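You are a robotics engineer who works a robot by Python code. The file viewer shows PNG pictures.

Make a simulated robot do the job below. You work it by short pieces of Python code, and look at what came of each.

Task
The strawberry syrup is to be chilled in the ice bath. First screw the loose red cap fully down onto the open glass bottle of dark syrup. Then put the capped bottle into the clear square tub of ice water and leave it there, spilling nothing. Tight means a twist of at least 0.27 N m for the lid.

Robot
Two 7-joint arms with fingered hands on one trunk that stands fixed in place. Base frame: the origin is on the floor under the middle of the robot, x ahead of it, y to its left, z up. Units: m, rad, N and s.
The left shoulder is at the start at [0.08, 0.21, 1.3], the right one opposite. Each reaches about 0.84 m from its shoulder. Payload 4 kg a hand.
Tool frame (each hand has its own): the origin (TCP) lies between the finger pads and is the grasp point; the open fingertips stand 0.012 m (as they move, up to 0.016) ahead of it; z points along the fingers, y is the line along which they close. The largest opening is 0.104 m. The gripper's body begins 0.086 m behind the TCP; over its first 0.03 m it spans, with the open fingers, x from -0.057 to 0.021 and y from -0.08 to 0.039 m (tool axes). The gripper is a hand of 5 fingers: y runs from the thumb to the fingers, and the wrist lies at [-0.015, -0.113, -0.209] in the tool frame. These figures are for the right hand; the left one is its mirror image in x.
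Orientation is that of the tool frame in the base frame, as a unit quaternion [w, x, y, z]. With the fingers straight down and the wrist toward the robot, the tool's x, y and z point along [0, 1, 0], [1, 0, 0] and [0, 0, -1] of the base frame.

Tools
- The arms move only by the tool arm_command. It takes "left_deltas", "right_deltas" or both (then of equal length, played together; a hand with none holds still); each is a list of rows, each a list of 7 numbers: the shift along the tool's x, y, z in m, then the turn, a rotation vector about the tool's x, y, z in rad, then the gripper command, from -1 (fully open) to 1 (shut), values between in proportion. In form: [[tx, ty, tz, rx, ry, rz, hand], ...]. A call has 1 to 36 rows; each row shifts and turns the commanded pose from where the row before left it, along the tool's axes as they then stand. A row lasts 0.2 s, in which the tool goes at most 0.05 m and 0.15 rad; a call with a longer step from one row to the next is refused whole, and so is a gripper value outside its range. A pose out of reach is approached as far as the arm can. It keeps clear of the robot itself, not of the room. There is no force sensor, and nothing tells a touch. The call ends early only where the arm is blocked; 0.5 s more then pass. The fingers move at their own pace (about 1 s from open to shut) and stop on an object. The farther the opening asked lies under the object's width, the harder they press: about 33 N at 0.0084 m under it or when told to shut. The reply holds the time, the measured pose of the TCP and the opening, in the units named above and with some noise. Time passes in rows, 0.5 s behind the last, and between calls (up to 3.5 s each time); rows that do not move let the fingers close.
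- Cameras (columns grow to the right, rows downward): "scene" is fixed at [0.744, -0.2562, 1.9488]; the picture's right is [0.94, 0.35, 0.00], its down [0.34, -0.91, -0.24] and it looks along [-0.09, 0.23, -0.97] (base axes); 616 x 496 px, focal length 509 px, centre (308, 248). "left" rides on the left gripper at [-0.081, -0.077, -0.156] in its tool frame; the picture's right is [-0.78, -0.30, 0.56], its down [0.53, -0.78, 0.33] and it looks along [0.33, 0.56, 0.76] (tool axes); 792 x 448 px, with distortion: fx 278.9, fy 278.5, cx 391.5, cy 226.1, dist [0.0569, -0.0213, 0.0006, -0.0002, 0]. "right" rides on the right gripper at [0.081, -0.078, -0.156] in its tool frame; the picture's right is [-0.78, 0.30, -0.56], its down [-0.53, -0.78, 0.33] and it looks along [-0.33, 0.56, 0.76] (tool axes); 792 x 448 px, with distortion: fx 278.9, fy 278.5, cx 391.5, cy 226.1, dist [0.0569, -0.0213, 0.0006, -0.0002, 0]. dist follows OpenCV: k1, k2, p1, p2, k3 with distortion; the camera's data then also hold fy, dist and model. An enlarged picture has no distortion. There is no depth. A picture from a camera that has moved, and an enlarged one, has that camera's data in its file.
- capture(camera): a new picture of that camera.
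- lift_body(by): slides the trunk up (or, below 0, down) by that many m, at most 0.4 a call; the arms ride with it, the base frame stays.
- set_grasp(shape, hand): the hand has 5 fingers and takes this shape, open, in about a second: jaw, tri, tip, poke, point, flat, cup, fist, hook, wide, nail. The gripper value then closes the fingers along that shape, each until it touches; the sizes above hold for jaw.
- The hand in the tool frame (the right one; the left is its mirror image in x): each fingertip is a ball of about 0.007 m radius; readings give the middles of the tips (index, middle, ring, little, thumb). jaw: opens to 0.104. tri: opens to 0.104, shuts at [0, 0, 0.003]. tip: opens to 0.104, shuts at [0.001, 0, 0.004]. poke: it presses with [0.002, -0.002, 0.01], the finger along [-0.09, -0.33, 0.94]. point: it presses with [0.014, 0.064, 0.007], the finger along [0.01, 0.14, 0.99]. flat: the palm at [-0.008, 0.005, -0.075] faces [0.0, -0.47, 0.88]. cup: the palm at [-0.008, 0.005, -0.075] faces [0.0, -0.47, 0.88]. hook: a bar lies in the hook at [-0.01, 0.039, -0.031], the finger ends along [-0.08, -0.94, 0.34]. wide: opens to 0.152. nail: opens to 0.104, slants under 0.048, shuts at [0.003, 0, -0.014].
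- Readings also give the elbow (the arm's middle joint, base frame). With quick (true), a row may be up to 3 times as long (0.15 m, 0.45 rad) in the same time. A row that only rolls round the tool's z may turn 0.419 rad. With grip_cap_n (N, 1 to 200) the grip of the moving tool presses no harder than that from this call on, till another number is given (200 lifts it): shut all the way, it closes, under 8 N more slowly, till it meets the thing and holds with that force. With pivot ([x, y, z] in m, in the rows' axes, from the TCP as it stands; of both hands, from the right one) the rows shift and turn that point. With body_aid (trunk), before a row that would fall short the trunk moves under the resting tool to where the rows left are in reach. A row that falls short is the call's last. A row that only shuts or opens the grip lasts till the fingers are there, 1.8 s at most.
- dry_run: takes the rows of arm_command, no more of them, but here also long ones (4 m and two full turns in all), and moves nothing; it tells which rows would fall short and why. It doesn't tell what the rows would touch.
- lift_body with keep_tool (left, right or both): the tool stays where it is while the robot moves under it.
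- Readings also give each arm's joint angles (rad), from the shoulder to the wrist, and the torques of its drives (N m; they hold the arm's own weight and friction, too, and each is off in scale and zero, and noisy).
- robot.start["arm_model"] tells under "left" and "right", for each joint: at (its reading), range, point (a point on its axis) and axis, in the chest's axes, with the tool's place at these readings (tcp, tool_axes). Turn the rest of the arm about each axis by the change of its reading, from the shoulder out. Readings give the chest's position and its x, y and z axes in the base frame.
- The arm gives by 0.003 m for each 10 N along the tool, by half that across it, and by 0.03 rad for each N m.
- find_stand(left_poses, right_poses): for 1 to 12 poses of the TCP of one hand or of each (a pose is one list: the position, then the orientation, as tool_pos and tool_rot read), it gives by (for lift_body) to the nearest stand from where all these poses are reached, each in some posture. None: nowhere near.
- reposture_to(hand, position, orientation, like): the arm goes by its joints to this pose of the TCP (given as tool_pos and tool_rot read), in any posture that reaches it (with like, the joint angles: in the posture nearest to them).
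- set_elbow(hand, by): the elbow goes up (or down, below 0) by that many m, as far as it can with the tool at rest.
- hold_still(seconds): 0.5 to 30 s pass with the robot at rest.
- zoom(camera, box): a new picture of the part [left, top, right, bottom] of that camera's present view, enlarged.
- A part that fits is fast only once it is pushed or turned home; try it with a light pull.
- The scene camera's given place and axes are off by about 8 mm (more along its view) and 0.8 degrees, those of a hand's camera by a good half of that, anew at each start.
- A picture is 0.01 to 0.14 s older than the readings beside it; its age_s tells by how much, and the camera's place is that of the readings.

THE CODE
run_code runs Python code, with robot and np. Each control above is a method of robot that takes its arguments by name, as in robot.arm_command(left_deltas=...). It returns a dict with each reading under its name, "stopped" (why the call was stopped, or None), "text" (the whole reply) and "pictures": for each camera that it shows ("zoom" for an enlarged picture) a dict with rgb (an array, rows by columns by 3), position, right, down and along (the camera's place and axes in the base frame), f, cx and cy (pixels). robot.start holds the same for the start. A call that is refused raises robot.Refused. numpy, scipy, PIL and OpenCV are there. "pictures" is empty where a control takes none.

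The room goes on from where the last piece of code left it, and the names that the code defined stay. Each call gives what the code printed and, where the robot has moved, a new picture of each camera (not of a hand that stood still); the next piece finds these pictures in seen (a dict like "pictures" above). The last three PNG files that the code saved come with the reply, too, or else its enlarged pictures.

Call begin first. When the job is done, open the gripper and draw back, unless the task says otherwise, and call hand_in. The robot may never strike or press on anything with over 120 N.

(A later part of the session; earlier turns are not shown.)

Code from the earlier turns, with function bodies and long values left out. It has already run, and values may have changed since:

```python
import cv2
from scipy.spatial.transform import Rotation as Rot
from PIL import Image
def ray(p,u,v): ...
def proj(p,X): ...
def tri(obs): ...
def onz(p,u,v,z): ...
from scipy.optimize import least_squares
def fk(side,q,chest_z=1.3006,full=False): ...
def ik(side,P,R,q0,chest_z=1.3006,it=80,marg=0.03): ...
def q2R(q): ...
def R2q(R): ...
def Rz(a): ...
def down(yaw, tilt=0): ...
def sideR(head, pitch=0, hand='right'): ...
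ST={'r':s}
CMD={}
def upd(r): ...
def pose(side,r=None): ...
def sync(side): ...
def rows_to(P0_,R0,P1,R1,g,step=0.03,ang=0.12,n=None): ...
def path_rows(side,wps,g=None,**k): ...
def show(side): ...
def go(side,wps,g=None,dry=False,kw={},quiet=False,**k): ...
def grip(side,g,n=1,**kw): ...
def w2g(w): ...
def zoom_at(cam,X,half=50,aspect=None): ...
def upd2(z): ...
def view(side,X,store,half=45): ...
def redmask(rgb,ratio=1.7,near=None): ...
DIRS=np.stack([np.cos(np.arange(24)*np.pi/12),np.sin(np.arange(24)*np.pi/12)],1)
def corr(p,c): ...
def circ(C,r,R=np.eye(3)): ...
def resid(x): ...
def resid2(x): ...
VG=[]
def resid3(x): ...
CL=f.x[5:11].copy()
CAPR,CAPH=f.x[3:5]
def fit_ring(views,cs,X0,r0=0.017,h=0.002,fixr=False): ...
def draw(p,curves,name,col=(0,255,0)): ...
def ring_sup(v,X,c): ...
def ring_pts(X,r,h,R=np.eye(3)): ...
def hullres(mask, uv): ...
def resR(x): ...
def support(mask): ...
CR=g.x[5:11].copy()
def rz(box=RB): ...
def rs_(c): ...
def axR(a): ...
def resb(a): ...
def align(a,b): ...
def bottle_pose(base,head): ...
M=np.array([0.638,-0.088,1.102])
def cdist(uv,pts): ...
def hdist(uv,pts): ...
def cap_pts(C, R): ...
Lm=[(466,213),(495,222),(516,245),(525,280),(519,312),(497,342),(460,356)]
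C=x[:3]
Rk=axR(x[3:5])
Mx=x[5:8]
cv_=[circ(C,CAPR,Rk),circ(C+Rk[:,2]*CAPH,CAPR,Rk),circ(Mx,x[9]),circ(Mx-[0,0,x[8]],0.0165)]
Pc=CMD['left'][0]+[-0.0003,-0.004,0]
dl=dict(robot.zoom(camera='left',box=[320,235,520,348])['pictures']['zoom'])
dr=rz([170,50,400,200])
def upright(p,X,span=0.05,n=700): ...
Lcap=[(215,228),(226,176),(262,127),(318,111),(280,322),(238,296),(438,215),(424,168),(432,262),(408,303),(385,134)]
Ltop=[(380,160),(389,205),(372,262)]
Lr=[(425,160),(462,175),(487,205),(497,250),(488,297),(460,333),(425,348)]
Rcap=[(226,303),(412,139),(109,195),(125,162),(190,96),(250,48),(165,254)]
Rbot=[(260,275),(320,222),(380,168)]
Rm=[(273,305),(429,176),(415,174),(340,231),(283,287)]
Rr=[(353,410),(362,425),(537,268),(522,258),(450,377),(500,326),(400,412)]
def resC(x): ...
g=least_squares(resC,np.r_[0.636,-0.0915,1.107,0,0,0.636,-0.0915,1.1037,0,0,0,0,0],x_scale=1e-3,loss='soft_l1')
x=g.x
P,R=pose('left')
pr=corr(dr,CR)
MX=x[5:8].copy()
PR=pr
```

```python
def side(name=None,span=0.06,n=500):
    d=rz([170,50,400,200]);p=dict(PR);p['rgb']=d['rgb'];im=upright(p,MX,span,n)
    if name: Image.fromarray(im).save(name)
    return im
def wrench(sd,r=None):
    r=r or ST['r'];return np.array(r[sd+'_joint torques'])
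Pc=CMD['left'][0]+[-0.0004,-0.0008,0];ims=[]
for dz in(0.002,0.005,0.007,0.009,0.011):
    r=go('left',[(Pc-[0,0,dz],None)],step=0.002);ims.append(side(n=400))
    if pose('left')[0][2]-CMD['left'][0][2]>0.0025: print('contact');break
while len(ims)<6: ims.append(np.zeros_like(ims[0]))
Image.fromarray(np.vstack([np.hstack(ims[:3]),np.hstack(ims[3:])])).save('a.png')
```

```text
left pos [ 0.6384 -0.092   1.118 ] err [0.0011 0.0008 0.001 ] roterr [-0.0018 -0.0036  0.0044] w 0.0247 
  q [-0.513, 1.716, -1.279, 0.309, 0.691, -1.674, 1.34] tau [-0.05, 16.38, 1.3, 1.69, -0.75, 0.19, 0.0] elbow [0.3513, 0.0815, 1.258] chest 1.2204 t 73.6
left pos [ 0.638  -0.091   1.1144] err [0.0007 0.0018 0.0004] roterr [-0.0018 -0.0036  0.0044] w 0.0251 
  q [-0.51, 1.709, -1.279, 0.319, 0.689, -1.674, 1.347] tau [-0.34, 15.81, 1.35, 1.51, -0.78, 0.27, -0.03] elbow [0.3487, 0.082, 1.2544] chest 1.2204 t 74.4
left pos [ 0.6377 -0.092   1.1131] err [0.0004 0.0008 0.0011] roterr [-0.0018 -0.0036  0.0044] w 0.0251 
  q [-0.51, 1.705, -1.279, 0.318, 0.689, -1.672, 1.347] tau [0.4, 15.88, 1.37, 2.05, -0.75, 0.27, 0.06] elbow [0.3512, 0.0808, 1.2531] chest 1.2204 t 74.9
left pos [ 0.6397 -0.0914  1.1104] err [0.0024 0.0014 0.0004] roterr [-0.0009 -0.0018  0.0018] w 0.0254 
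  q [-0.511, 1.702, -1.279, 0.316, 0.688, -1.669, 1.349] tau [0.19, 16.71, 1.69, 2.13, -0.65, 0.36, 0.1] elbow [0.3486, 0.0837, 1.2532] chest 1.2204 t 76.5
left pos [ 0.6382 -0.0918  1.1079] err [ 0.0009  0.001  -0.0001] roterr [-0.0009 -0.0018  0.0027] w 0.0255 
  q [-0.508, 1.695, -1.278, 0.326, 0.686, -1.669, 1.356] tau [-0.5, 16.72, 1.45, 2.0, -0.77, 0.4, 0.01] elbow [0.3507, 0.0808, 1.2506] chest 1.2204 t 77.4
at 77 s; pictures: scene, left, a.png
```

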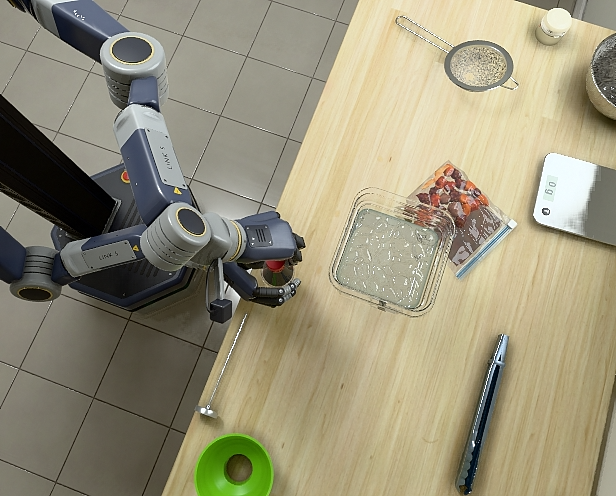

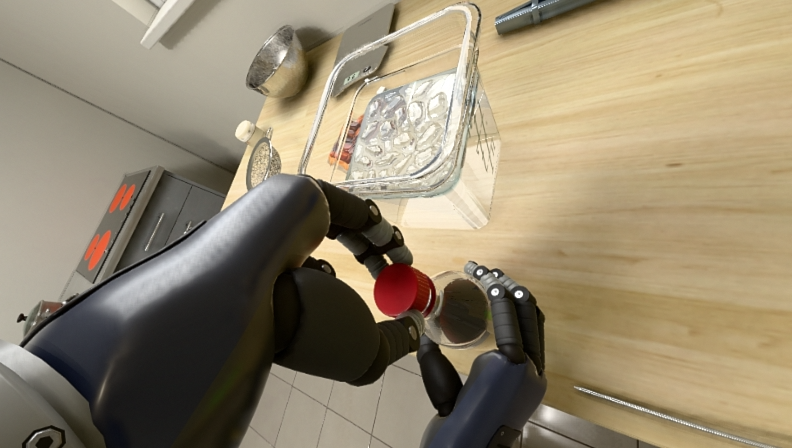

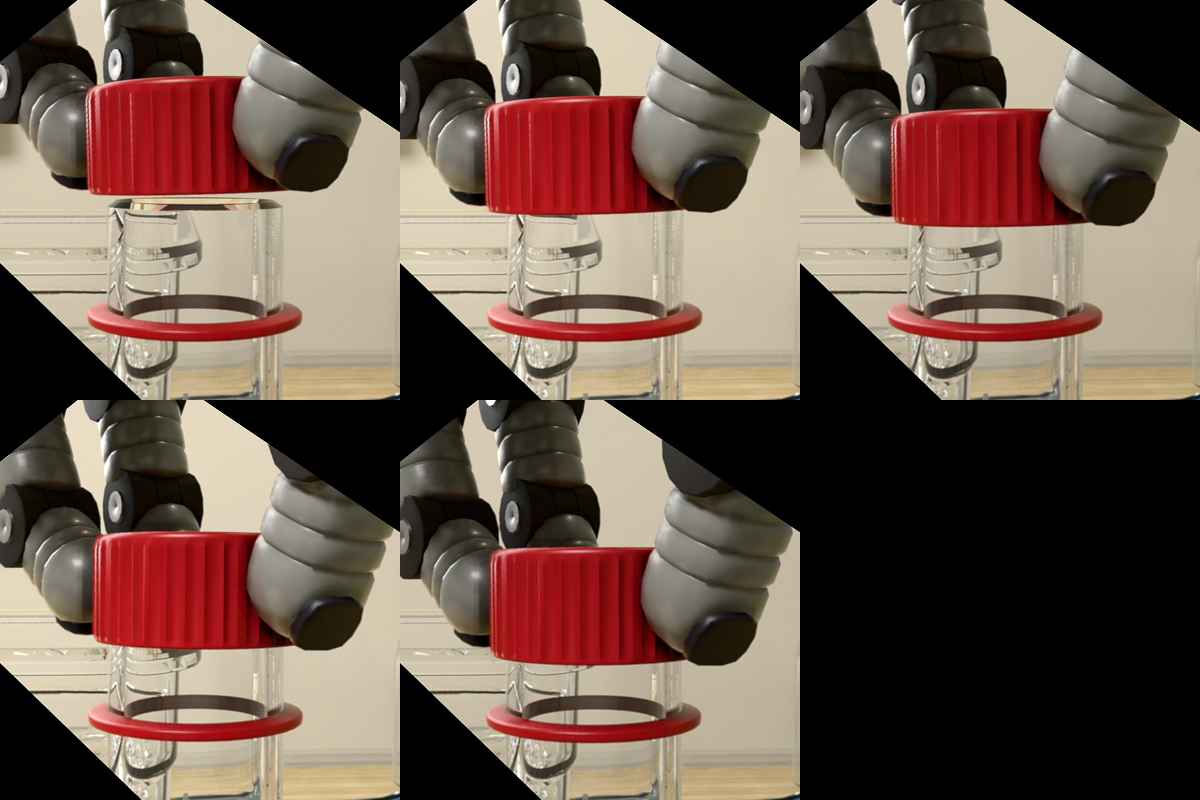

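```python
def sheet(ims,name='a.png',cols=3):
    ims=list(ims)
    while len(ims)%cols: ims.append(np.zeros_like(ims[0]))
    Image.fromarray(np.vstack([np.hstack(ims[i:i+cols]) for i in range(0,len(ims),cols)])).save(name)
def cap_edges(im):
    n=im.shape[0];f_=im.astype(float);m=(f_[...,0]>1.9*f_[...,1])&(f_[...,0]>60)
    col=m[:,int(n*0.40):int(n*0.5)].mean(1)>0.5
    e=np.nonzero(np.diff(col.astype(int)))[0];return np.round(e*60/n,2)
ims=[]
for dz in(0.0122,0.0134,0.0146,0.0158,0.017):
    r=go('left',[(Pc-[0,0,dz],None)],step=0.002);ims.append(side(n=400));print('   edges mm',cap_edges(ims[-1]))
    if r['left_joint torques'][1]<14.3: print('contact');break
sheet(ims)
```

```text
left pos [ 0.6382 -0.0922  1.1078] err [0.0009 0.0006 0.001 ] roterr [-0.0009 -0.0018  0.0027] w 0.0255 
  q [-0.508, 1.695, -1.278, 0.325, 0.686, -1.669, 1.356] tau [-0.4, 15.97, 1.51, 2.19, -0.61, 0.53, 0.1] elbow [0.348, 0.0804, 1.2509] chest 1.2204 t 77.9
   edges mm [21.9  22.5  22.8  39.75 48.45 51.  ]
left pos [ 0.6372 -0.0921  1.1052] err [-0.0001  0.0007 -0.0004] roterr [-0.0009 -0.0018  0.0027] w 0.0255 
  q [-0.499, 1.689, -1.278, 0.34, 0.686, -1.67, 1.361] tau [-0.31, 16.56, 1.72, 1.99, -0.67, 0.34, 0.05] elbow [0.3521, 0.085, 1.2489] chest 1.2204 t 78.3
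   edges mm [23.7  24.3  24.6  41.55 48.6  51.15]
left pos [ 0.6371 -0.0924  1.1049] err [-0.0002  0.0004  0.0005] roterr [-0.0018 -0.0036  0.0027] w 0.0258 
  q [-0.501, 1.689, -1.278, 0.34, 0.684, -1.67, 1.363] tau [-0.41, 14.7, 1.64, 1.86, -0.47, 0.44, 0.04] elbow [0.3511, 0.0811, 1.2508] chest 1.2205 t 78.9
   edges mm [24.3  24.9  25.2  42.15 48.45 51.15]
left pos [ 0.637  -0.0924  1.1048] err [-0.0003  0.0004  0.0016] roterr [ 0.0009 -0.0027  0.0027] w 0.0258 
  q [-0.501, 1.689, -1.276, 0.339, 0.684, -1.669, 1.363] tau [-0.58, 14.8, 1.67, 1.53, -0.37, 0.41, -0.01] elbow [0.3511, 0.0811, 1.2508] chest 1.2205 t 79.1
   edges mm [24.3  24.9  25.2  42.15 48.6  51.15]
left pos [ 0.6372 -0.0923  1.1055] err [-0.0001  0.0005  0.0035] roterr [-0.0018 -0.0036  0.0027] w 0.0258 
  q [-0.501, 1.688, -1.276, 0.342, 0.682, -1.669, 1.365] tau [-0.15, 13.42, 1.82, 1.78, -0.17, 0.23, 0.04] elbow [0.3489, 0.0821, 1.2518] chest 1.2205 t 79.5
   edges mm [24.3  24.9  25.2  42.15 48.6  51.15]
contact
at 79 s; pictures: scene, a.png
```

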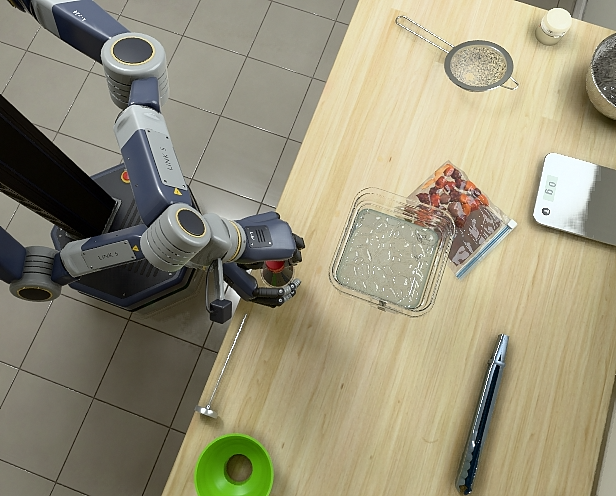

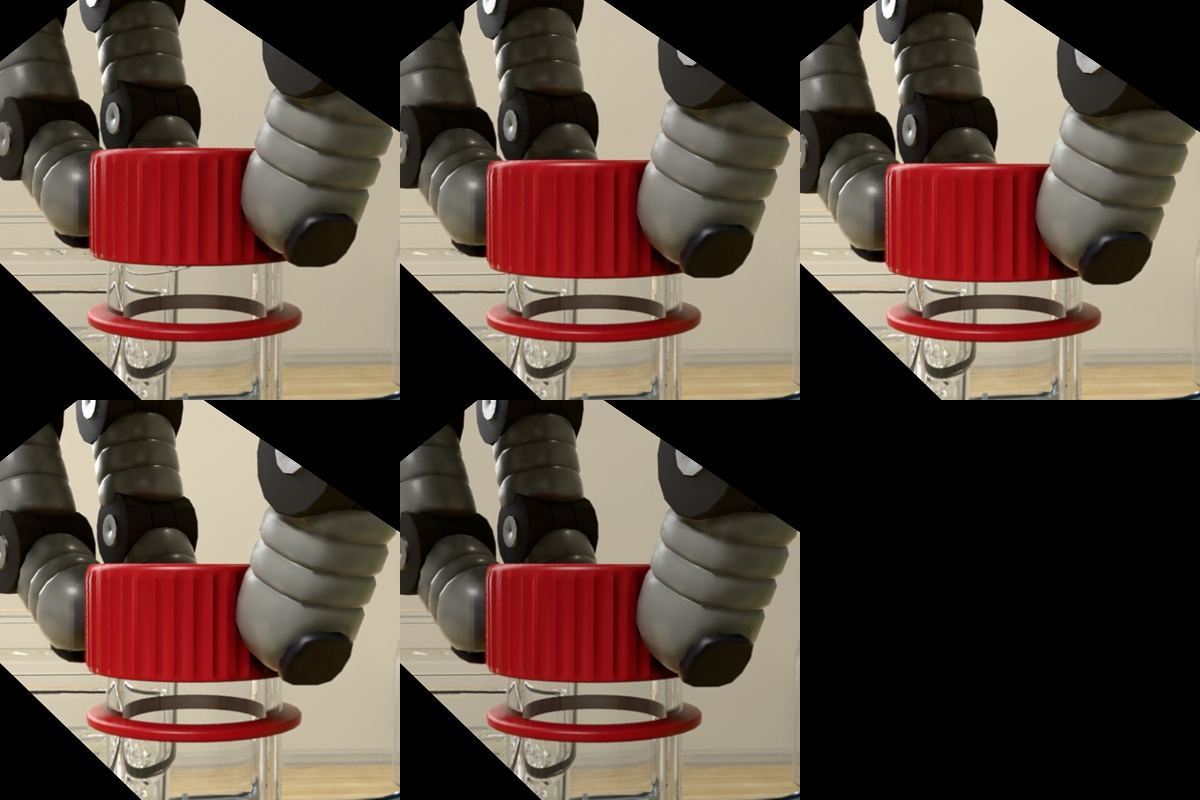

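```python
c_t=np.array([0.0005,-0.0018,0])
Cc=CMD['left'][0]+CMD['left'][1]@c_t;print(Cc)
def at(yaw,z,tilt=0):
    R=down(yaw);P=Cc-R@c_t;P[2]=z;return P,R
def turn(y0,y1,z0,z1,stepdeg=4,**k):
    n=int(np.ceil(abs(y1-y0)/stepdeg));return go('left',[at(y0+(y1-y0)*i/n,z0+(z1-z0)*i/n) for i in range(1,n+1)],ang=0.149,**k)
ims=[];z=1.1025
for y0,y1 in((36,0),(0,-36),(-36,-72)):
    r=turn(y0,y1,z,z-0.0003);z-=0.0003
    ims.append(side(n=400));print('   edges',cap_edges(ims[-1]),'right tau',r['right_joint torques'],r['left_fingertips'])
sheet(ims)
```

```text
[ 0.6355 -0.0935  1.102 ]
left pos [ 0.6381 -0.0922  1.1051] err [0.0008 0.0018 0.0029] roterr [-0.0014 -0.0042  0.0028] w 0.026 
  q [-0.188, 1.607, -1.211, 0.824, 0.813, -1.475, 0.937] tau [-0.27, 13.14, 3.87, 1.89, -0.25, 0.93, 0.01] elbow [0.3771, 0.1716, 1.2283] chest 1.2219 t 81.7
   edges [48.3  50.85] right tau [-0.96, 5.35, -0.42, 3.56, -0.22, 0.52, -0.21] [[-0.0078, 0.0185, 0.0035], [0.0084, 0.0193, 0.0031], [0.0255, -0.0035, -0.0661], [0.037, -0.0062, -0.071], [-0.0003, -0.0199, 0.0033]]
left pos [ 0.6378 -0.0923  1.1047] err [0.0011 0.0026 0.0028] roterr [-0.0036 -0.0018  0.0063] w 0.026 
  q [-0.061, 1.553, -1.093, 0.857, 1.084, -1.279, 0.229] tau [-1.07, 12.79, 4.07, 2.14, 0.19, 1.2, 0.01] elbow [0.3791, 0.2092, 1.2075] chest 1.2218 t 83.9
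   edges [25.2  25.5  36.6  36.75 36.9  37.2  37.5  37.65 37.8  42.75 48.3  50.85] right tau [-2.49, 4.82, -0.35, 2.68, -0.03, 0.52, -0.34] [[-0.0078, 0.0185, 0.0035], [0.0084, 0.0193, 0.0031], [0.0255, -0.0035, -0.0661], [0.037, -0.0062, -0.071], [-0.0003, -0.0199, 0.0033]]
left pos [ 0.6381 -0.0951  1.1038] err [0.0025 0.0002 0.0022] roterr [-0.001  -0.0062 -0.001 ] w 0.0263 
  q [-0.15, 1.593, -0.925, 0.478, 1.401, -1.367, -0.691] tau [-1.89, 14.19, 2.96, 3.05, 0.72, 0.76, -0.03] elbow [0.3803, 0.1796, 1.2161] chest 1.2199 t 86.0
   edges [25.65 26.1  26.4  43.35 48.3  51.  ] right tau [-1.94, 4.96, -0.87, 3.37, -0.25, 0.5, -0.31] [[-0.0078, 0.0185, 0.0035], [0.0086, 0.0193, 0.0036], [0.0255, -0.0035, -0.0661], [0.037, -0.0062, -0.071], [0.0, -0.0212, 0.0028]]
at 86 s; pictures: scene, left, a.png
```

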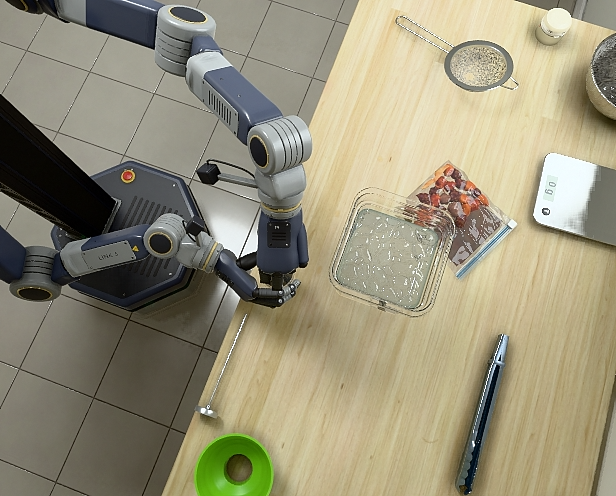

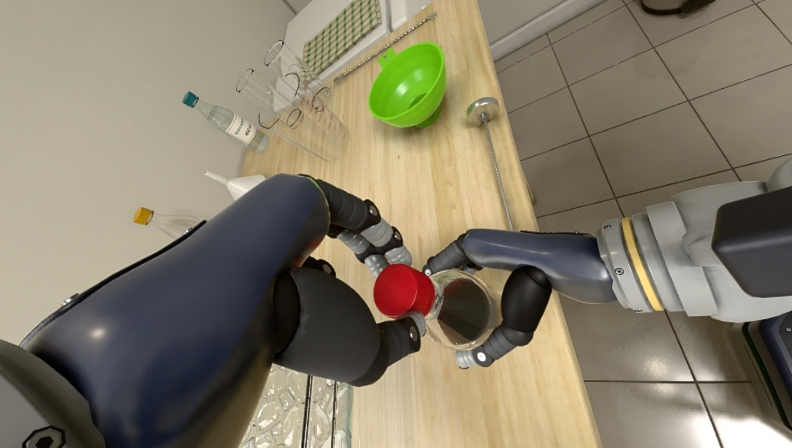

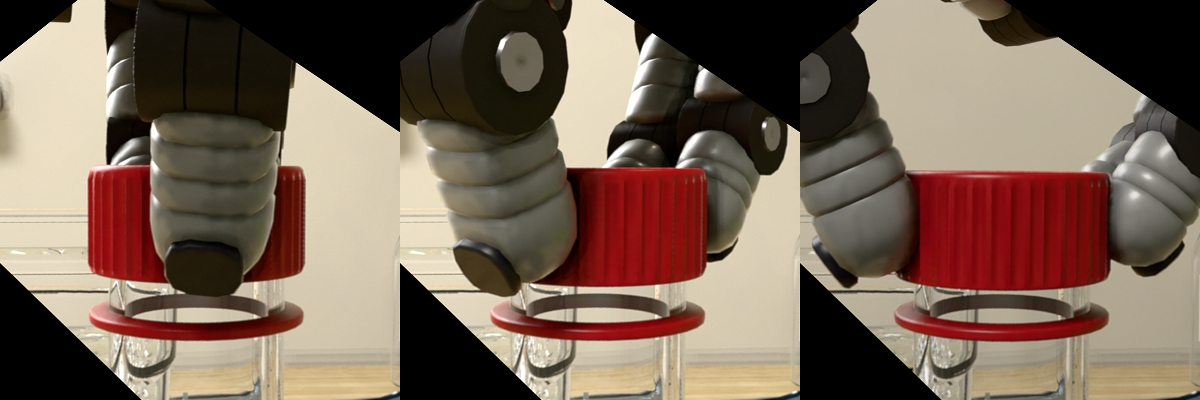

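```python
Cc=Cc+[0.0012,0.001,0]
def regrasp(y_from,y_to,z,N):
    go('left',[at(y_from,z)],quiet=True)
    grip('left',w2g(0.052))
    turn(y_from,y_to,z,z,stepdeg=7,quiet=True)
    grip('left',w2g(0.038))
    grip('left',1,grip_cap_n=N);show('left')
regrasp(-72,36,1.1035,18)
ims=[side(n=400)];print('   edges',cap_edges(ims[-1]))
z=1.102
for y0,y1 in((36,20),(20,-10),(-10,-42),(-42,-72)):
    r=turn(y0,y1,z,z-0.00028);z-=0.00028
    ims.append(side(n=400));print('   edges',cap_edges(ims[-1])[[0,-3,-2,-1]] if len(cap_edges(ims[-1]))>2 else None,'right tau',r['right_joint torques'])
sheet(ims)
```

```text
left width 0.052 [[-0.0082, 0.0332, 0.0028], [0.0079, 0.0329, 0.0036], [0.0253, -0.0058, -0.0567], [0.0368, -0.0077, -0.0622], [-0.0004, -0.0343, 0.0031]]
left width 0.0362 [[-0.0079, 0.0253, 0.0038], [0.0093, 0.0259, 0.0037], [0.0254, -0.0069, -0.0559], [0.0353, -0.0075, -0.0624], [0.0, -0.0256, 0.0026]]
left width 0.0228 [[-0.0077, 0.0173, 0.0044], [0.0087, 0.0189, 0.004], [0.025, -0.0051, -0.0645], [0.0368, -0.0055, -0.0707], [0.0001, -0.0208, 0.0027]]
left pos [ 0.6398 -0.092   1.1042] err [ 0.0013 -0.0002  0.0007] roterr [-0.0045 -0.0044 -0.0027] w 0.0228 
  q [-0.494, 1.7, -1.335, 0.339, 0.747, -1.655, 1.365] tau [1.17, 16.63, 1.49, 1.5, -1.05, 0.11, 0.08] elbow [0.3542, 0.0872, 1.2534] chest 1.2192 t 95.2
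   edges [24.9  25.65 25.95 42.9  48.   50.55]
left pos [ 0.6383 -0.0896  1.1046] err [-0.0003  0.0027  0.0029] roterr [-0.0002 -0.0072  0.0063] w 0.0227 
  q [-0.323, 1.66, -1.293, 0.635, 0.773, -1.599, 1.222] tau [0.95, 13.82, 2.71, 1.01, -0.59, -0.03, -0.13] elbow [0.3685, 0.1337, 1.2419] chest 1.2192 t 96.3
   edges [25.05 43.2  48.15 50.7 ] right tau [0.63, 4.6, 0.95, 2.71, -0.3, -0.06, -0.11]
left pos [ 0.6394 -0.0916  1.1041] err [0.001  0.0017 0.0027] roterr [-0.0018 -0.0041  0.0075] w 0.0227 
  q [-0.131, 1.62, -1.229, 0.857, 0.922, -1.393, 0.771] tau [1.53, 13.8, 3.71, 0.97, -0.76, 0.42, -0.11] elbow [0.3818, 0.1895, 1.2236] chest 1.2169 t 98.2
   edges None right tau [0.64, 5.11, 0.32, 2.87, -0.14, -0.13, -0.12]
left pos [ 0.6378 -0.0924  1.1024] err [0.     0.0016 0.0012] roterr [-0.0045  0.0002  0.0046] w 0.0219 
  q [-0.054, 1.573, -1.098, 0.812, 1.187, -1.262, 0.079] tau [1.7, 14.6, 4.03, 1.05, -0.46, 0.79, -0.16] elbow [0.3839, 0.2091, 1.2063] chest 1.2167 t 100.3
   edges [25.8  43.35 47.4  49.95] right tau [0.03, 4.56, 0.19, 3.22, -0.32, 0.12, -0.08]
left pos [ 0.6381 -0.092   1.1021] err [0.0013 0.0023 0.0012] roterr [-0.0085  0.0027  0.0053] w 0.0227 
  q [-0.148, 1.602, -0.934, 0.468, 1.421, -1.367, -0.691] tau [0.72, 15.74, 2.77, 2.28, 0.02, 1.18, -0.19] elbow [0.3785, 0.1787, 1.2138] chest 1.2167 t 102.3
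   edges [25.95 43.5  47.1  49.65] right tau [0.0, 4.66, -0.21, 3.17, -0.2, -0.01, -0.25]
at 102 s; pictures: scene, left, a.png
```

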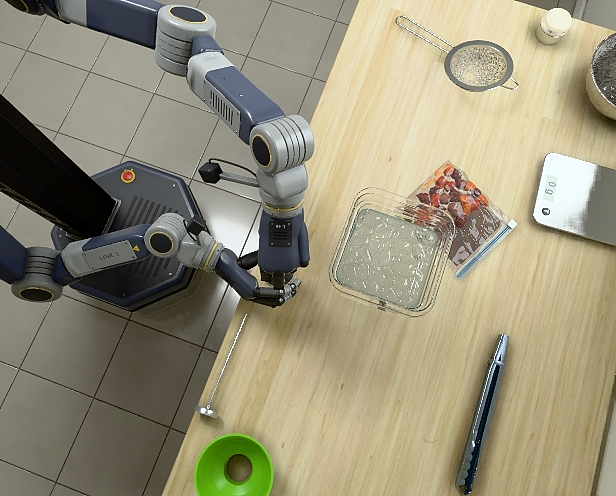

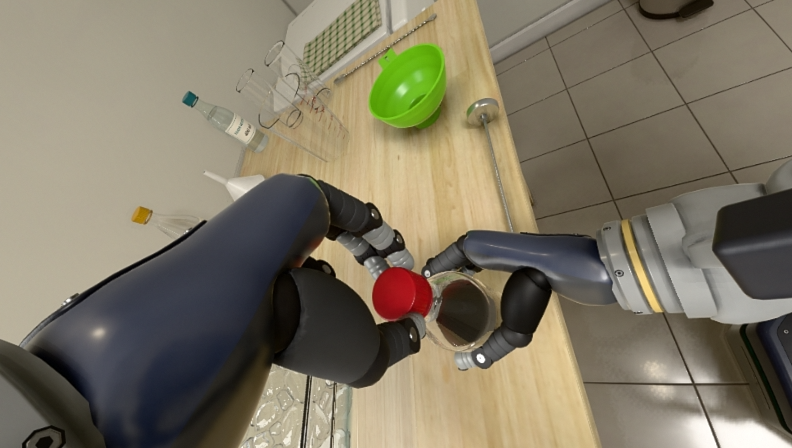

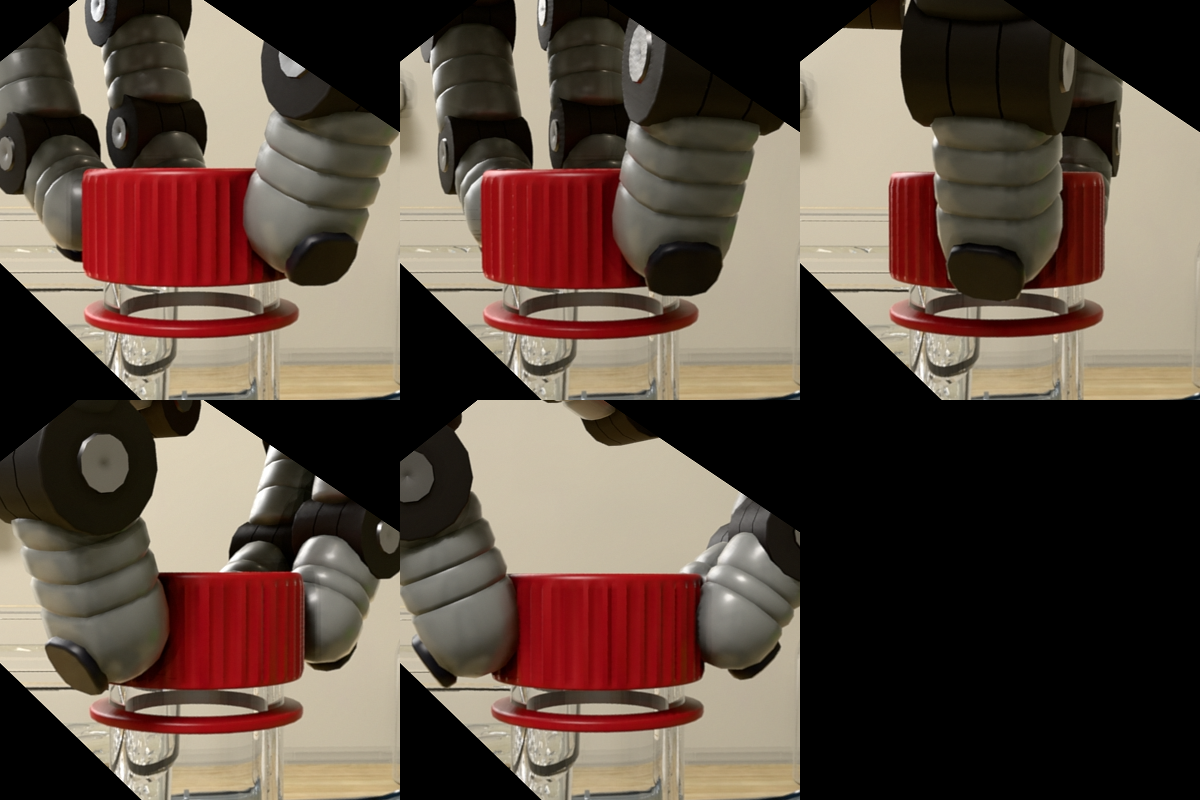

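```python
Cc=Cc+[0.0,0.0003,0]
regrasp(-72,36,1.1025,25)
def gap(im):
    e=cap_edges(im);return round(float(e[-2]-e[-3]),2) if len(e)>2 else None
LOG=[]
def logstep(y):
    r=ST['r'];im=side(n=600);l=robot.zoom(camera='left',box=[350,250,510,360])['pictures']['zoom']['rgb']
    LOG.append((y,r,im,l));P,R=pose('left');Pr,Rr_=pose('right')
    print(y,'gap',gap(im),'L',r['left_joint torques'],'R',r['right_joint torques'],'yawerr',np.round(Rot.from_matrix(R@CMD['left'][1].T).as_rotvec()[2],4),'w',r['left_grip_width'])
logstep(36)
z=1.1012;y=36
for k in range(9):
    turn(y,y-12,z,z-0.0001,quiet=True);z-=0.0001;y-=12;logstep(y)
    if ST['r']['left_joint torques'][6]<-0.55: break
sheet([cv2.resize(l[2],(400,400),interpolation=cv2.INTER_AREA) for l in LOG],'a.png',4)
sheet([cv2.resize(l[3],(396,224),interpolation=cv2.INTER_AREA) for l in LOG],'b.png',4)
```

```text
left width 0.052 [[-0.0083, 0.0333, 0.0038], [0.0081, 0.0327, 0.0041], [0.0253, -0.0067, -0.0546], [0.0362, -0.0082, -0.062], [0.0002, -0.0339, 0.0035]]
left width 0.0391 [[-0.0093, 0.0262, 0.0047], [0.0085, 0.0256, 0.0038], [0.0253, -0.0067, -0.0546], [0.0363, -0.0079, -0.0608], [-0.0005, -0.0273, 0.0027]]
left width 0.0273 [[-0.0087, 0.0164, 0.0042], [0.0075, 0.02, 0.0035], [0.0253, -0.0067, -0.0546], [0.0363, -0.0079, -0.0608], [0.0006, -0.0262, 0.0024]]
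left pos [ 0.6402 -0.0919  1.1046] err [ 0.0017 -0.0004  0.0021] roterr [-0.0009  0.0027 -0.0018] w 0.0273 
  q [-0.506, 1.695, -1.307, 0.319, 0.716, -1.656, 1.353] tau [-0.6, 16.14, 1.58, 1.7, -0.5, 0.08, -0.03] elbow [0.3481, 0.0814, 1.2504] chest 1.2183 t 111.0
36 gap 3.6 L [-0.6, 16.14, 1.58, 1.7, -0.5, 0.08, -0.03] R [0.2, 4.71, 0.26, 2.58, -0.27, 0.01, -0.22] yawerr -0.0018 w 0.0273
24 gap 3.4 L [0.06, 14.7, 2.61, 1.6, -0.72, 0.18, -0.08] R [0.79, 5.54, 0.92, 2.73, -0.28, 0.05, -0.16] yawerr 0.0059 w 0.023
12 gap 3.4 L [1.15, 13.7, 2.84, 0.61, -0.73, 0.04, -0.11] R [1.17, 5.14, 0.12, 2.83, -0.19, -0.1, -0.11] yawerr 0.0059 w 0.0221
0 gap 3.5 L [1.37, 13.64, 3.59, 1.14, -0.67, 0.2, -0.17] R [0.99, 4.67, 0.57, 2.77, -0.38, -0.03, -0.11] yawerr 0.0014 w 0.0202
-12 gap None L [1.13, 13.87, 3.93, 0.91, -0.7, 0.56, -0.28] R [0.24, 5.31, 0.57, 2.8, -0.28, -0.06, -0.1] yawerr 0.0041 w 0.0201
-24 gap None L [0.77, 14.46, 4.05, 0.99, -0.61, 0.43, -0.35] R [0.54, 5.38, 0.83, 2.9, -0.28, 0.04, -0.15] yawerr 0.0102 w 0.0201
-36 gap 4.0 L [1.68, 13.92, 3.8, 1.61, -0.64, 0.66, -0.39] R [1.08, 5.04, 0.46, 2.86, -0.09, 0.0, -0.21] yawerr 0.0134 w 0.0193
-48 gap 3.4 L [1.7, 14.44, 4.0, 2.02, -0.36, 0.78, -0.62] R [1.1, 4.42, 0.92, 3.22, -0.33, -0.04, -0.15] yawerr 0.0187 w 0.0193
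at 119 s; pictures: scene, left, a.png, b.png
```

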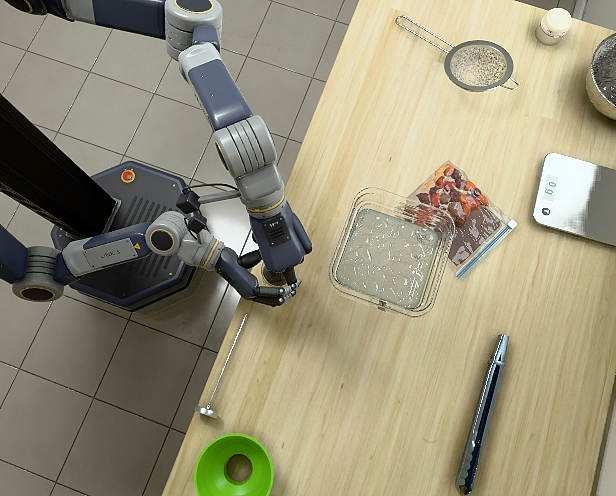

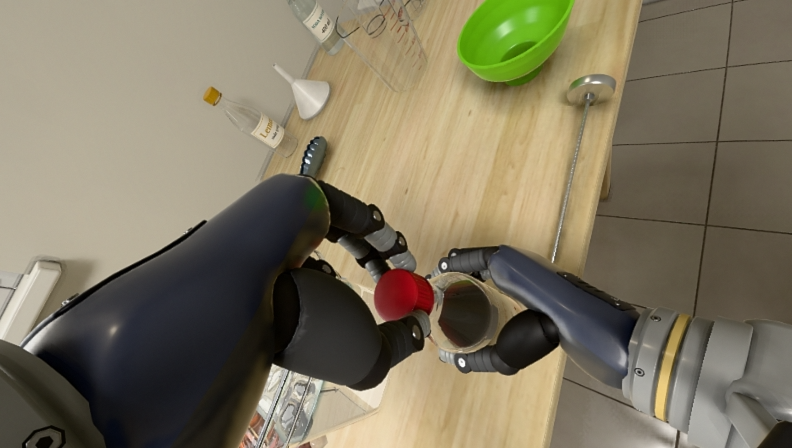

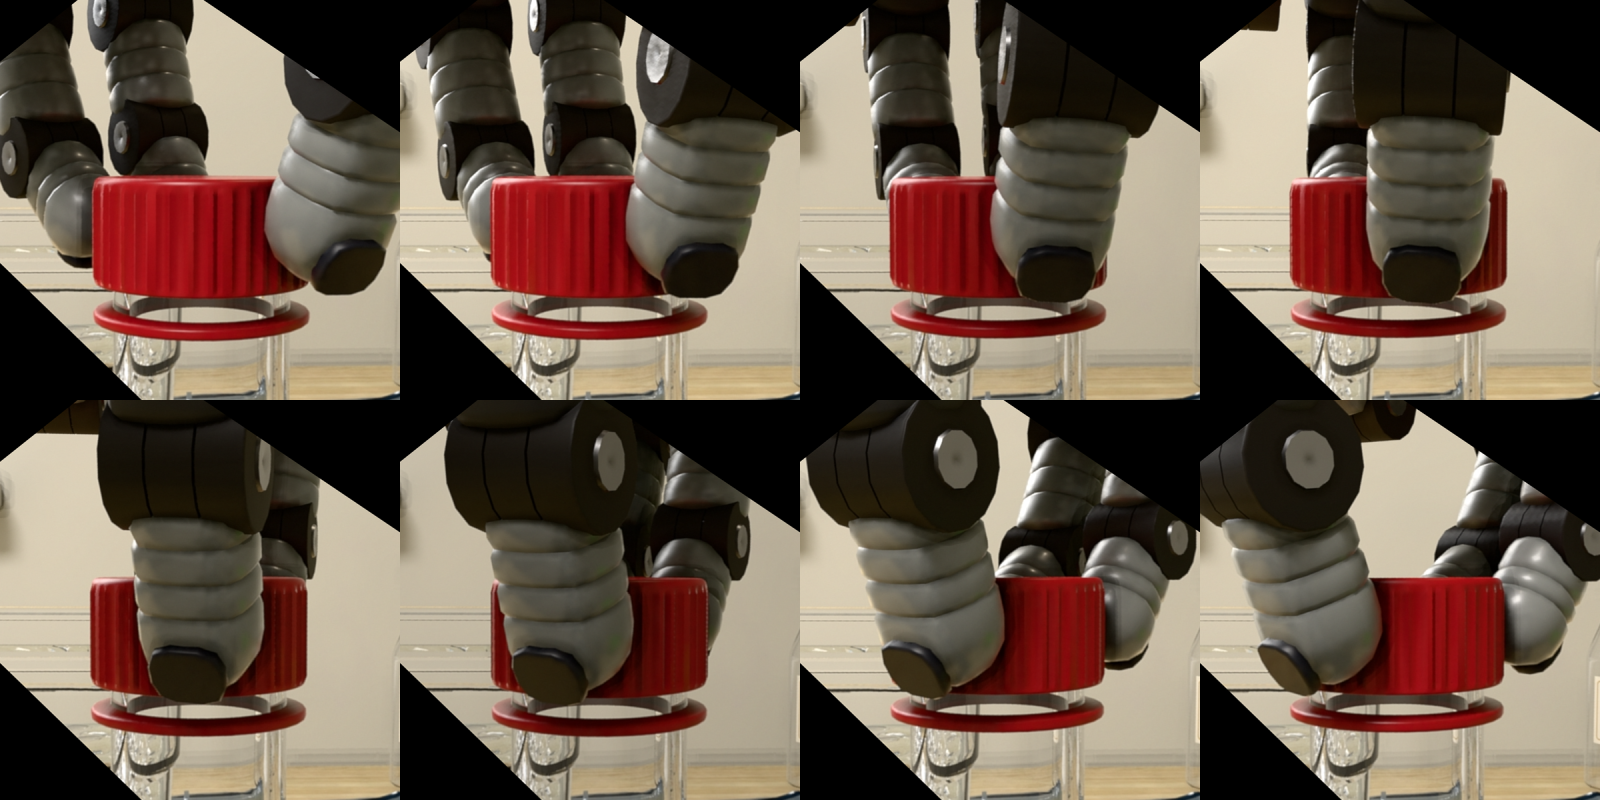

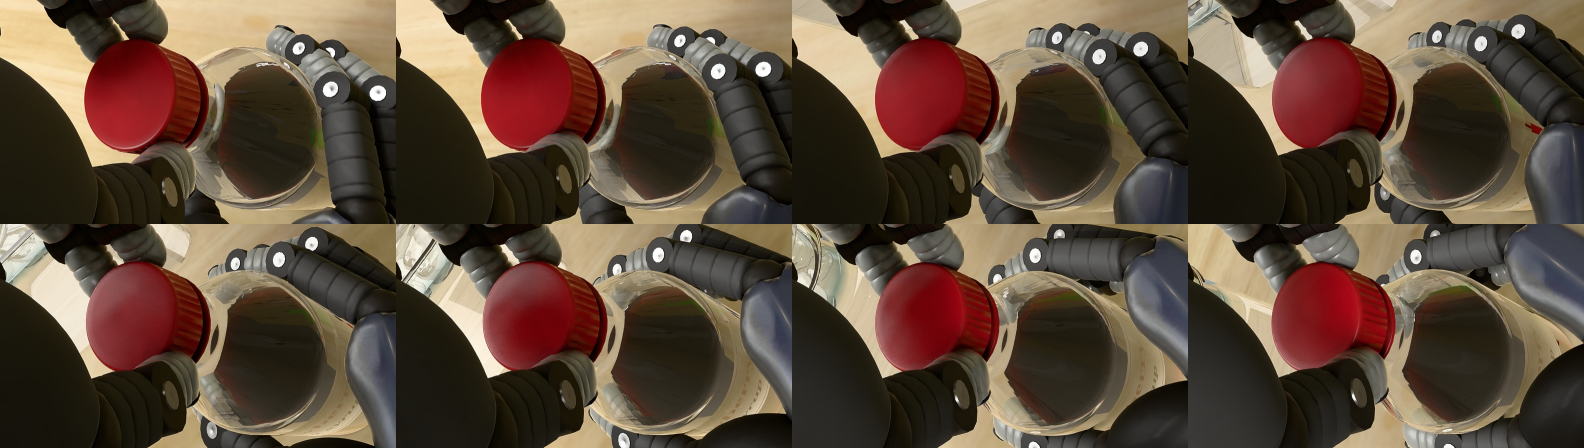

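```python
def sample(n=6):
    rs=[upd(robot.hold_still(seconds=0.5)) for _ in range(n)]
    return {k:np.mean([r[k] for r in rs],0) for k in('left_joint torques','right_joint torques','left_joint angles','right_joint angles','left_tool_pos','left_tool_rot')}
def wr(sd,dtau,q,X):
    p,R,pts,axs=fk(sd,q,ST['r']['chest position'][2],True)
    JT=np.hstack([np.cross(axs,X-pts),axs]);sg=np.array([.5,.6,.4,.4,.08,.08,.03])
    A=np.vstack([JT/sg[:,None],np.diag([1/8,1/8,1/8,1/.3,1/.3,1/5])]);b=np.r_[dtau/sg,np.zeros(6)]
    w=np.linalg.lstsq(A,b,rcond=None)[0];return w,np.sqrt(np.diag(np.linalg.inv(A.T@A)))
turn(-48,-52,z,z,quiet=True);logstep(-52)
A1=sample();print(ST['r']['left_fingertips']);im1=side(n=600)
grip('left',w2g(0.052));go('left',[at(-52,1.1035)],quiet=True)
A0=sample();im0=side(n=600);print(gap(im1),gap(im0))
for k in A1: print(k,A1[k],A0[k])
Xc=np.array([0.6365,-0.092,1.098])
print('left',wr('left',A1['left_joint torques']-A0['left_joint torques'],A1['left_joint angles'],Xc))
print('right',wr('right',A1['right_joint torques']-A0['right_joint torques'],A1['right_joint angles'],Xc))
sheet([im1,im0],'a.png',2)
```

```text
-52 gap 3.3 L [1.55, 14.61, 3.83, 2.36, -0.31, 0.85, -0.56] R [0.95, 4.68, 0.17, 2.93, -0.09, 0.12, -0.2] yawerr 0.0201 w 0.0188
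[[-0.0089, 0.0145, 0.0032], [0.0091, 0.0167, 0.0037], [0.0255, -0.0037, -0.0655], [0.0374, -0.0058, -0.0706], [-0.0041, -0.0215, 0.0022]]
left width 0.0522 [[-0.0091, 0.033, 0.004], [0.0073, 0.0328, 0.0036], [0.0253, -0.0075, -0.0552], [0.0359, -0.0082, -0.0618], [-0.0005, -0.0331, 0.003]]
3.4 2.9
left_joint torques [ 1.0833 14.9183  3.735   2.015  -0.335   0.87   -0.5983] [ 0.0517 15.3767  4.1767  2.4633  0.1383  0.8683  0.01  ]
right_joint torques [ 0.86    4.8467  0.5633  2.9667 -0.205   0.0233 -0.23  ] [ 0.5983  4.77    0.465   2.765  -0.2883 -0.02   -0.265 ]
left_joint angles [-0.061  1.574 -1.065  0.742  1.279 -1.262 -0.148] [-0.066  1.58  -1.058  0.728  1.286 -1.269 -0.175]
right_joint angles [ 0.209   0.413  -0.71    1.539  -0.6533 -0.783   2.2557] [ 0.226   0.4063 -0.714   1.548  -0.632  -0.7597  2.2373]
left_tool_pos [ 0.6404 -0.0929  1.104 ] [ 0.6389 -0.0931  1.1067]
left_tool_rot [0.001 0.942 0.335 0.   ] [0.002 0.946 0.326 0.002]
left (array([ 2.3848,  1.5953, -1.1419, -0.0389,  0.0043, -0.6332]), array([1.1465, 0.8886, 0.9572, 0.2053, 0.2514, 0.1137]))
right (array([-0.2622, -0.8588,  0.2159,  0.0012,  0.0801,  0.2547]), array([2.2518, 1.4556, 0.9528, 0.0911, 0.2171, 0.3355]))
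at 129 s; pictures: scene, left, a.png
```

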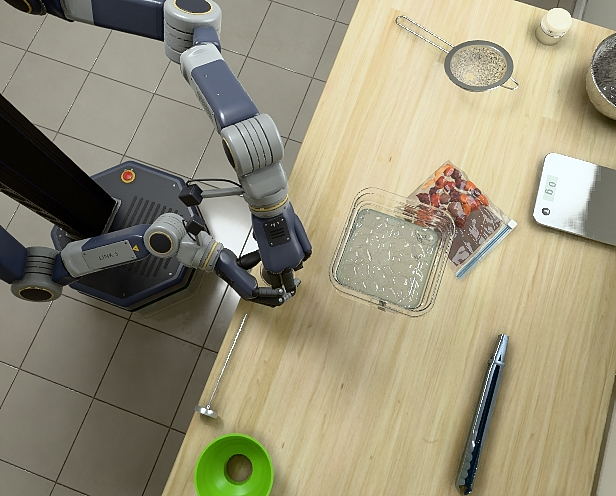

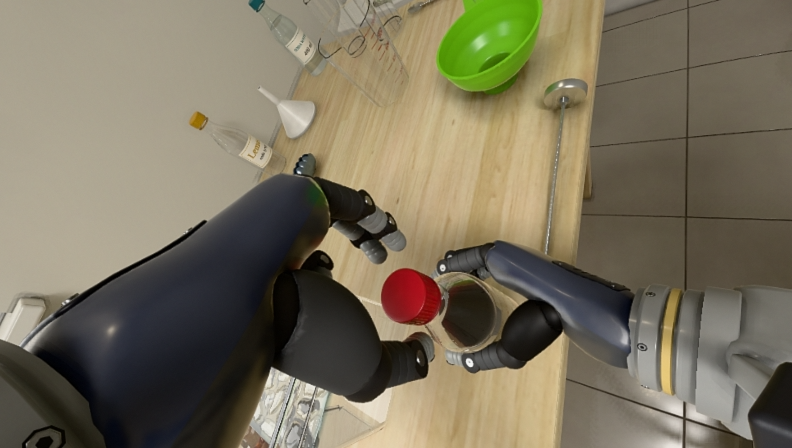

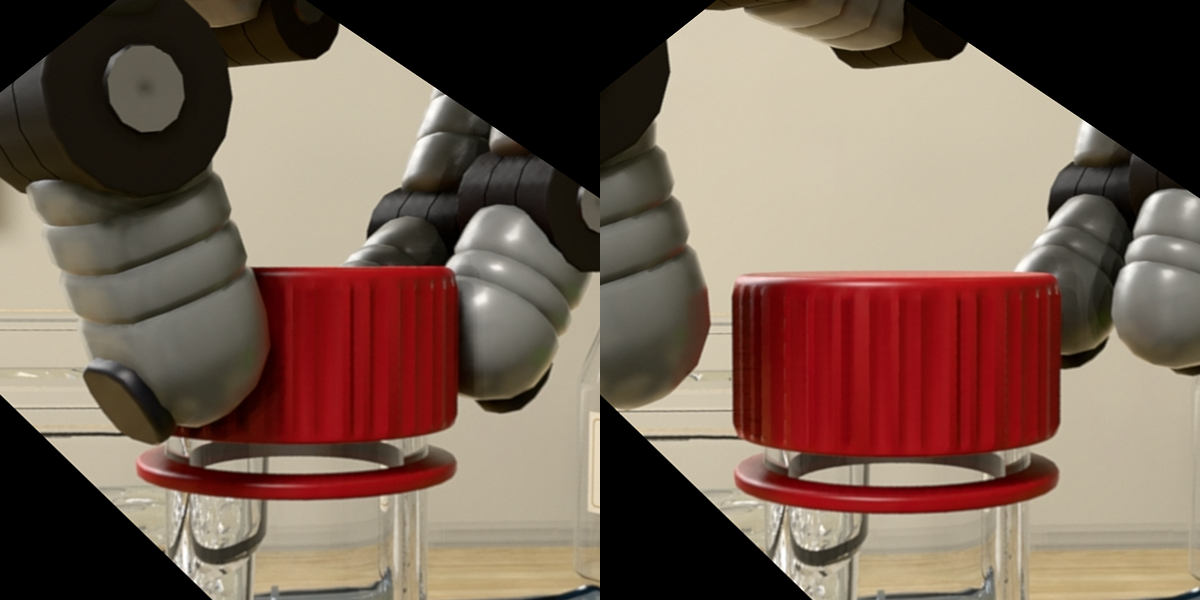

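```python
def fit_cap_left(v,ztop_guess,wz=0.001):
    m=redmask(v['rgb']);sp=support(m);p=corr(v,CL);P,R=v['tool']
    def res(x):
        uv=proj(p,cap_pts(P+x-[0,0,CAPH],np.eye(3)));return np.r_[((uv@DIRS.T).max(0)-sp)/2,(x[2]-ztop_guess)/wz]
    g=least_squares(res,[0,0,ztop_guess],x_scale=1e-3,loss='soft_l1');return g.x,R.T@g.x,np.abs(g.fun).mean()
V=[];view('left',pose('left')[0],V,half=70)
print('held free',fit_cap_left(VG[1],0.002,0.01))
print('on table',fit_cap_left(VG[0],0.002,0.01))
print('now',fit_cap_left(V[0],0.001,0.01),V[0]['tool'][0],CMD['left'][0],Cc)
```

```text
held free (array([-0.    ,  0.0021,  0.0037]), array([ 0.0017, -0.0011, -0.0037]), np.float64(0.6952218501399104))
on table (array([-0.0016, -0.0012,  0.005 ]), array([-0.0019, -0.0007, -0.005 ]), np.float64(0.7683011292764143))
now (array([-0.0093,  0.003 ,  0.006 ]), array([-0.0055, -0.0081, -0.0061]), np.float64(1.2184557562167335)) [ 0.6388 -0.0931  1.1067] [ 0.6375 -0.0939  1.1035] [ 0.6367 -0.0922  1.102 ]
at 129 s; pictures: 235_zoom.png
```

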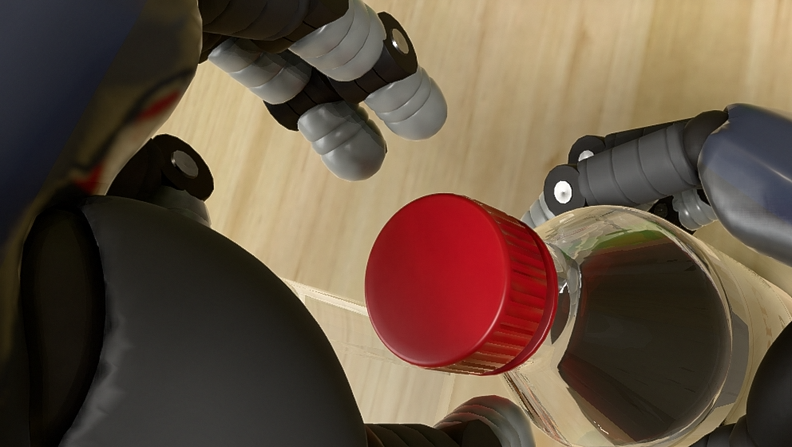

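```python
def capped_pts(Ctop,R=np.eye(3)):
    a=R[:,2];return np.vstack([cap_pts(Ctop-a*CAPH,R),ring_pts(Ctop-a*0.0187,0.0165,0.0022,R)])
def fit_capped(v,ztop_guess,wz=0.001,c=None):
    m=redmask(v['rgb']);sp=support(m);p=corr(v,CL if c is None else c);P,R=v['tool']
    def res(x):
        uv=proj(p,capped_pts(P+x));return np.r_[((uv@DIRS.T).max(0)-sp)/2,(x[2]-ztop_guess)/wz]
    g=least_squares(res,[0,0,ztop_guess],x_scale=1e-3,loss='soft_l1');return P+g.x,R.T@g.x,np.abs(g.fun).mean()
print(fit_capped(V[0],0.0,0.01));print(fit_capped(V[0],-0.001,0.0001))
show('right')
dr=rz([170,50,400,200]);pr=corr(dr,CR)
m=redmask(dr['rgb']);f_=dr['rgb'].astype(float);m=(f_[...,0]>2*f_[...,1])&(f_[...,0]>60);m=cv2.morphologyEx(m.astype(np.uint8),cv2.MORPH_OPEN,np.ones((5,5),np.uint8))>0
spR=support(m);spL=support(redmask(V[0]['rgb']));pl=corr(V[0],CL)
def res(x):
    p=dict(pr);p['position']=pr['position']+x[5:8];X=capped_pts(x[:3],axR(x[3:5]))
    return np.r_[((proj(p,X)@DIRS.T).max(0)-spR)/3,((proj(pl,X)@DIRS.T).max(0)-spL)/2,x[5:8]/0.002]
g=least_squares(res,[0.636,-0.092,1.105,0,0,0,0,0],x_scale=1e-3,loss='soft_l1');print(g.x,np.degrees(g.x[3:5]),np.abs(g.fun).mean())
P,R=pose('left');print(R.T@(g.x[:3]-P))
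Image.fromarray(dr['rgb']).save('a.png')
```

```text
(array([ 0.6329, -0.0902,  1.1088]), array([-0.0028, -0.0059, -0.0021]), np.float64(0.5660621373874382))
(array([ 0.6346, -0.0902,  1.1057]), array([-0.0015, -0.0049,  0.0009]), np.float64(0.8930744701033663))
right pos [ 0.6576 -0.0785  0.9926] err [-0.0013 -0.0007  0.0046] roterr [-0.0026  0.0007 -0.0004] w 0.0415 
  q [0.227, 0.407, -0.714, 1.548, -0.632, -0.761, 2.236] tau [0.28, 4.95, 0.19, 2.79, -0.34, -0.04, -0.26] elbow [0.1801, -0.2426, 0.9345] chest 1.2168 t 128.5
[ 0.6325 -0.0898  1.1088 -0.0374 -0.0316 -0.0035 -0.0002  0.0034] [-2.1404 -1.8098] 0.6743410787777225
[-0.0029 -0.0065 -0.0021]
at 129 s; pictures: a.png
```

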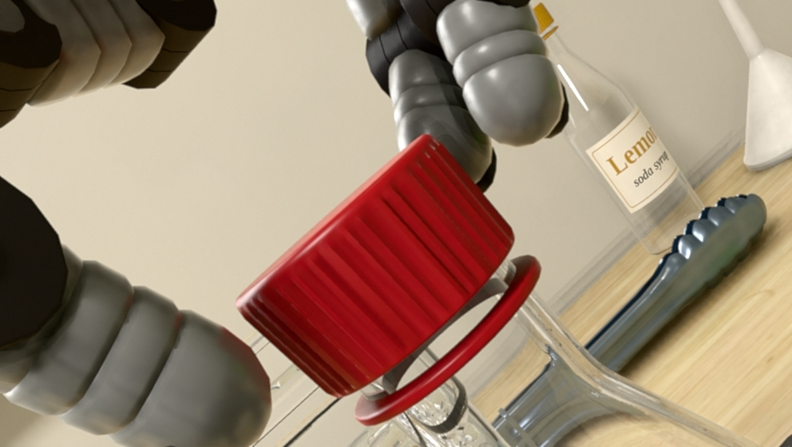

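```python
Pc,Rc_=CMD['left'];c_t=np.array([0.0,-0.0012,0])
Cc=Pc+Rc_@np.array([-0.0025,-0.0057,0])
z=1.1022
go('left',[at(-52,z)],quiet=True);turn(-52,-40,z,z,quiet=True)
V=[];view('left',pose('left')[0],V,half=70);print(fit_capped(V[0],0.003,0.01))
B0_=sample(3);LOG=[];logstep(-40)
grip('left',w2g(0.038));grip('left',1,grip_cap_n=25);upd(robot.hold_still(seconds=1.0));logstep(-40)
y=-40
for k in range(10):
    turn(y,y-3,z,z,quiet=True);y-=3;logstep(y)
    if ST['r']['left_joint torques'][6]<-0.62: break
sheet([cv2.resize(l[2],(400,400),interpolation=cv2.INTER_AREA) for l in LOG],'a.png',4)
def strip(im):
    f_=im.astype(float);m=(f_[...,0]>1.9*f_[...,1])&(f_[...,0]>60);xs=np.nonzero(m[455:500].any(0))[0]
    return im[330:365]
Image.fromarray(cv2.resize(np.vstack([strip(l[2]) for l in LOG])[:,120:480],None,fx=2.5,fy=1.6)).save('b.png')
```

```text
(array([ 0.6337, -0.0899,  1.1078]), array([-0.0017, -0.0022, -0.0042]), np.float64(0.4584485822351435))
-40 gap 3.0 L [0.06, 14.9, 4.69, 1.92, -0.09, 0.89, 0.0] R [0.18, 4.61, 0.26, 2.43, -0.21, 0.04, -0.19] yawerr 0.0054 w 0.0522
left width 0.0384 [[-0.0085, 0.0262, 0.0039], [0.0087, 0.0264, 0.0045], [0.0252, -0.0071, -0.0557], [0.0362, -0.009, -0.0618], [-0.0005, -0.0276, 0.0035]]
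left width 0.0239 [[-0.0096, 0.0193, 0.0033], [0.0073, 0.0212, 0.0034], [0.0249, -0.0069, -0.0611], [0.0355, -0.0081, -0.0661], [-0.0006, -0.0192, 0.0016]]
-40 gap 3.1 L [-0.03, 15.52, 5.09, 2.24, -0.11, 1.18, 0.01] R [0.01, 5.28, 0.01, 2.45, -0.1, -0.01, -0.2] yawerr 0.0028 w 0.0241
-43 gap 3.0 L [-0.09, 15.43, 5.24, 2.49, 0.14, 1.19, -0.05] R [-0.69, 4.95, 0.15, 2.52, -0.19, 0.12, -0.14] yawerr 0.005 w 0.024
-46 gap 2.9 L [-1.38, 16.01, 5.18, 2.7, 0.41, 1.14, -0.04] R [-0.64, 4.78, -0.06, 2.53, 0.03, 0.22, -0.24] yawerr 0.0027 w 0.0239
-49 gap 2.9 L [-1.7, 16.43, 5.58, 3.51, 0.73, 1.09, -0.02] R [-0.22, 4.95, -0.04, 1.85, 0.05, 0.06, -0.27] yawerr 0.0057 w 0.0238
-52 gap 2.8 L [-1.22, 15.48, 5.03, 3.65, 0.76, 0.78, -0.01] R [-0.87, 4.68, 0.47, 2.37, -0.21, 0.15, -0.12] yawerr 0.0094 w 0.0238
-55 gap 2.9 L [-1.33, 15.6, 5.24, 3.31, 0.88, 0.73, -0.15] R [-0.91, 5.15, 0.43, 2.1, -0.2, 0.21, -0.24] yawerr 0.0111 w 0.0234
-58 gap 2.9 L [-1.69, 16.18, 4.83, 3.73, 0.89, 0.68, -0.17] R [-0.88, 5.27, -0.16, 2.27, -0.01, 0.27, -0.22] yawerr 0.0091 w 0.0234
-61 gap 2.8 L [-0.81, 16.01, 4.64, 3.73, 0.72, 0.58, -0.21] R [-0.8, 5.12, -0.12, 3.05, -0.05, 0.27, -0.28] yawerr 0.0139 w 0.0234
-64 gap 2.9 L [0.93, 18.0, 5.36, 3.66, 0.45, 1.1, -0.29] R [0.26, 5.0, 0.6, 2.81, -0.27, 0.11, -0.17] yawerr 0.0168 w 0.0234
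-67 gap 3.1 L [0.33, 18.58, 4.96, 3.23, 0.54, 0.89, -0.42] R [0.18, 4.9, 1.1, 2.57, -0.44, 0.13, -0.15] yawerr 0.0157 w 0.0233
-70 gap 2.9 L [0.12, 18.3, 4.59, 3.79, 0.67, 0.74, -0.41] R [0.04, 5.03, 0.32, 3.07, -0.44, 0.2, -0.19] yawerr 0.021 w 0.0233
at 142 s; pictures: scene, right, left, a.png, b.png
```

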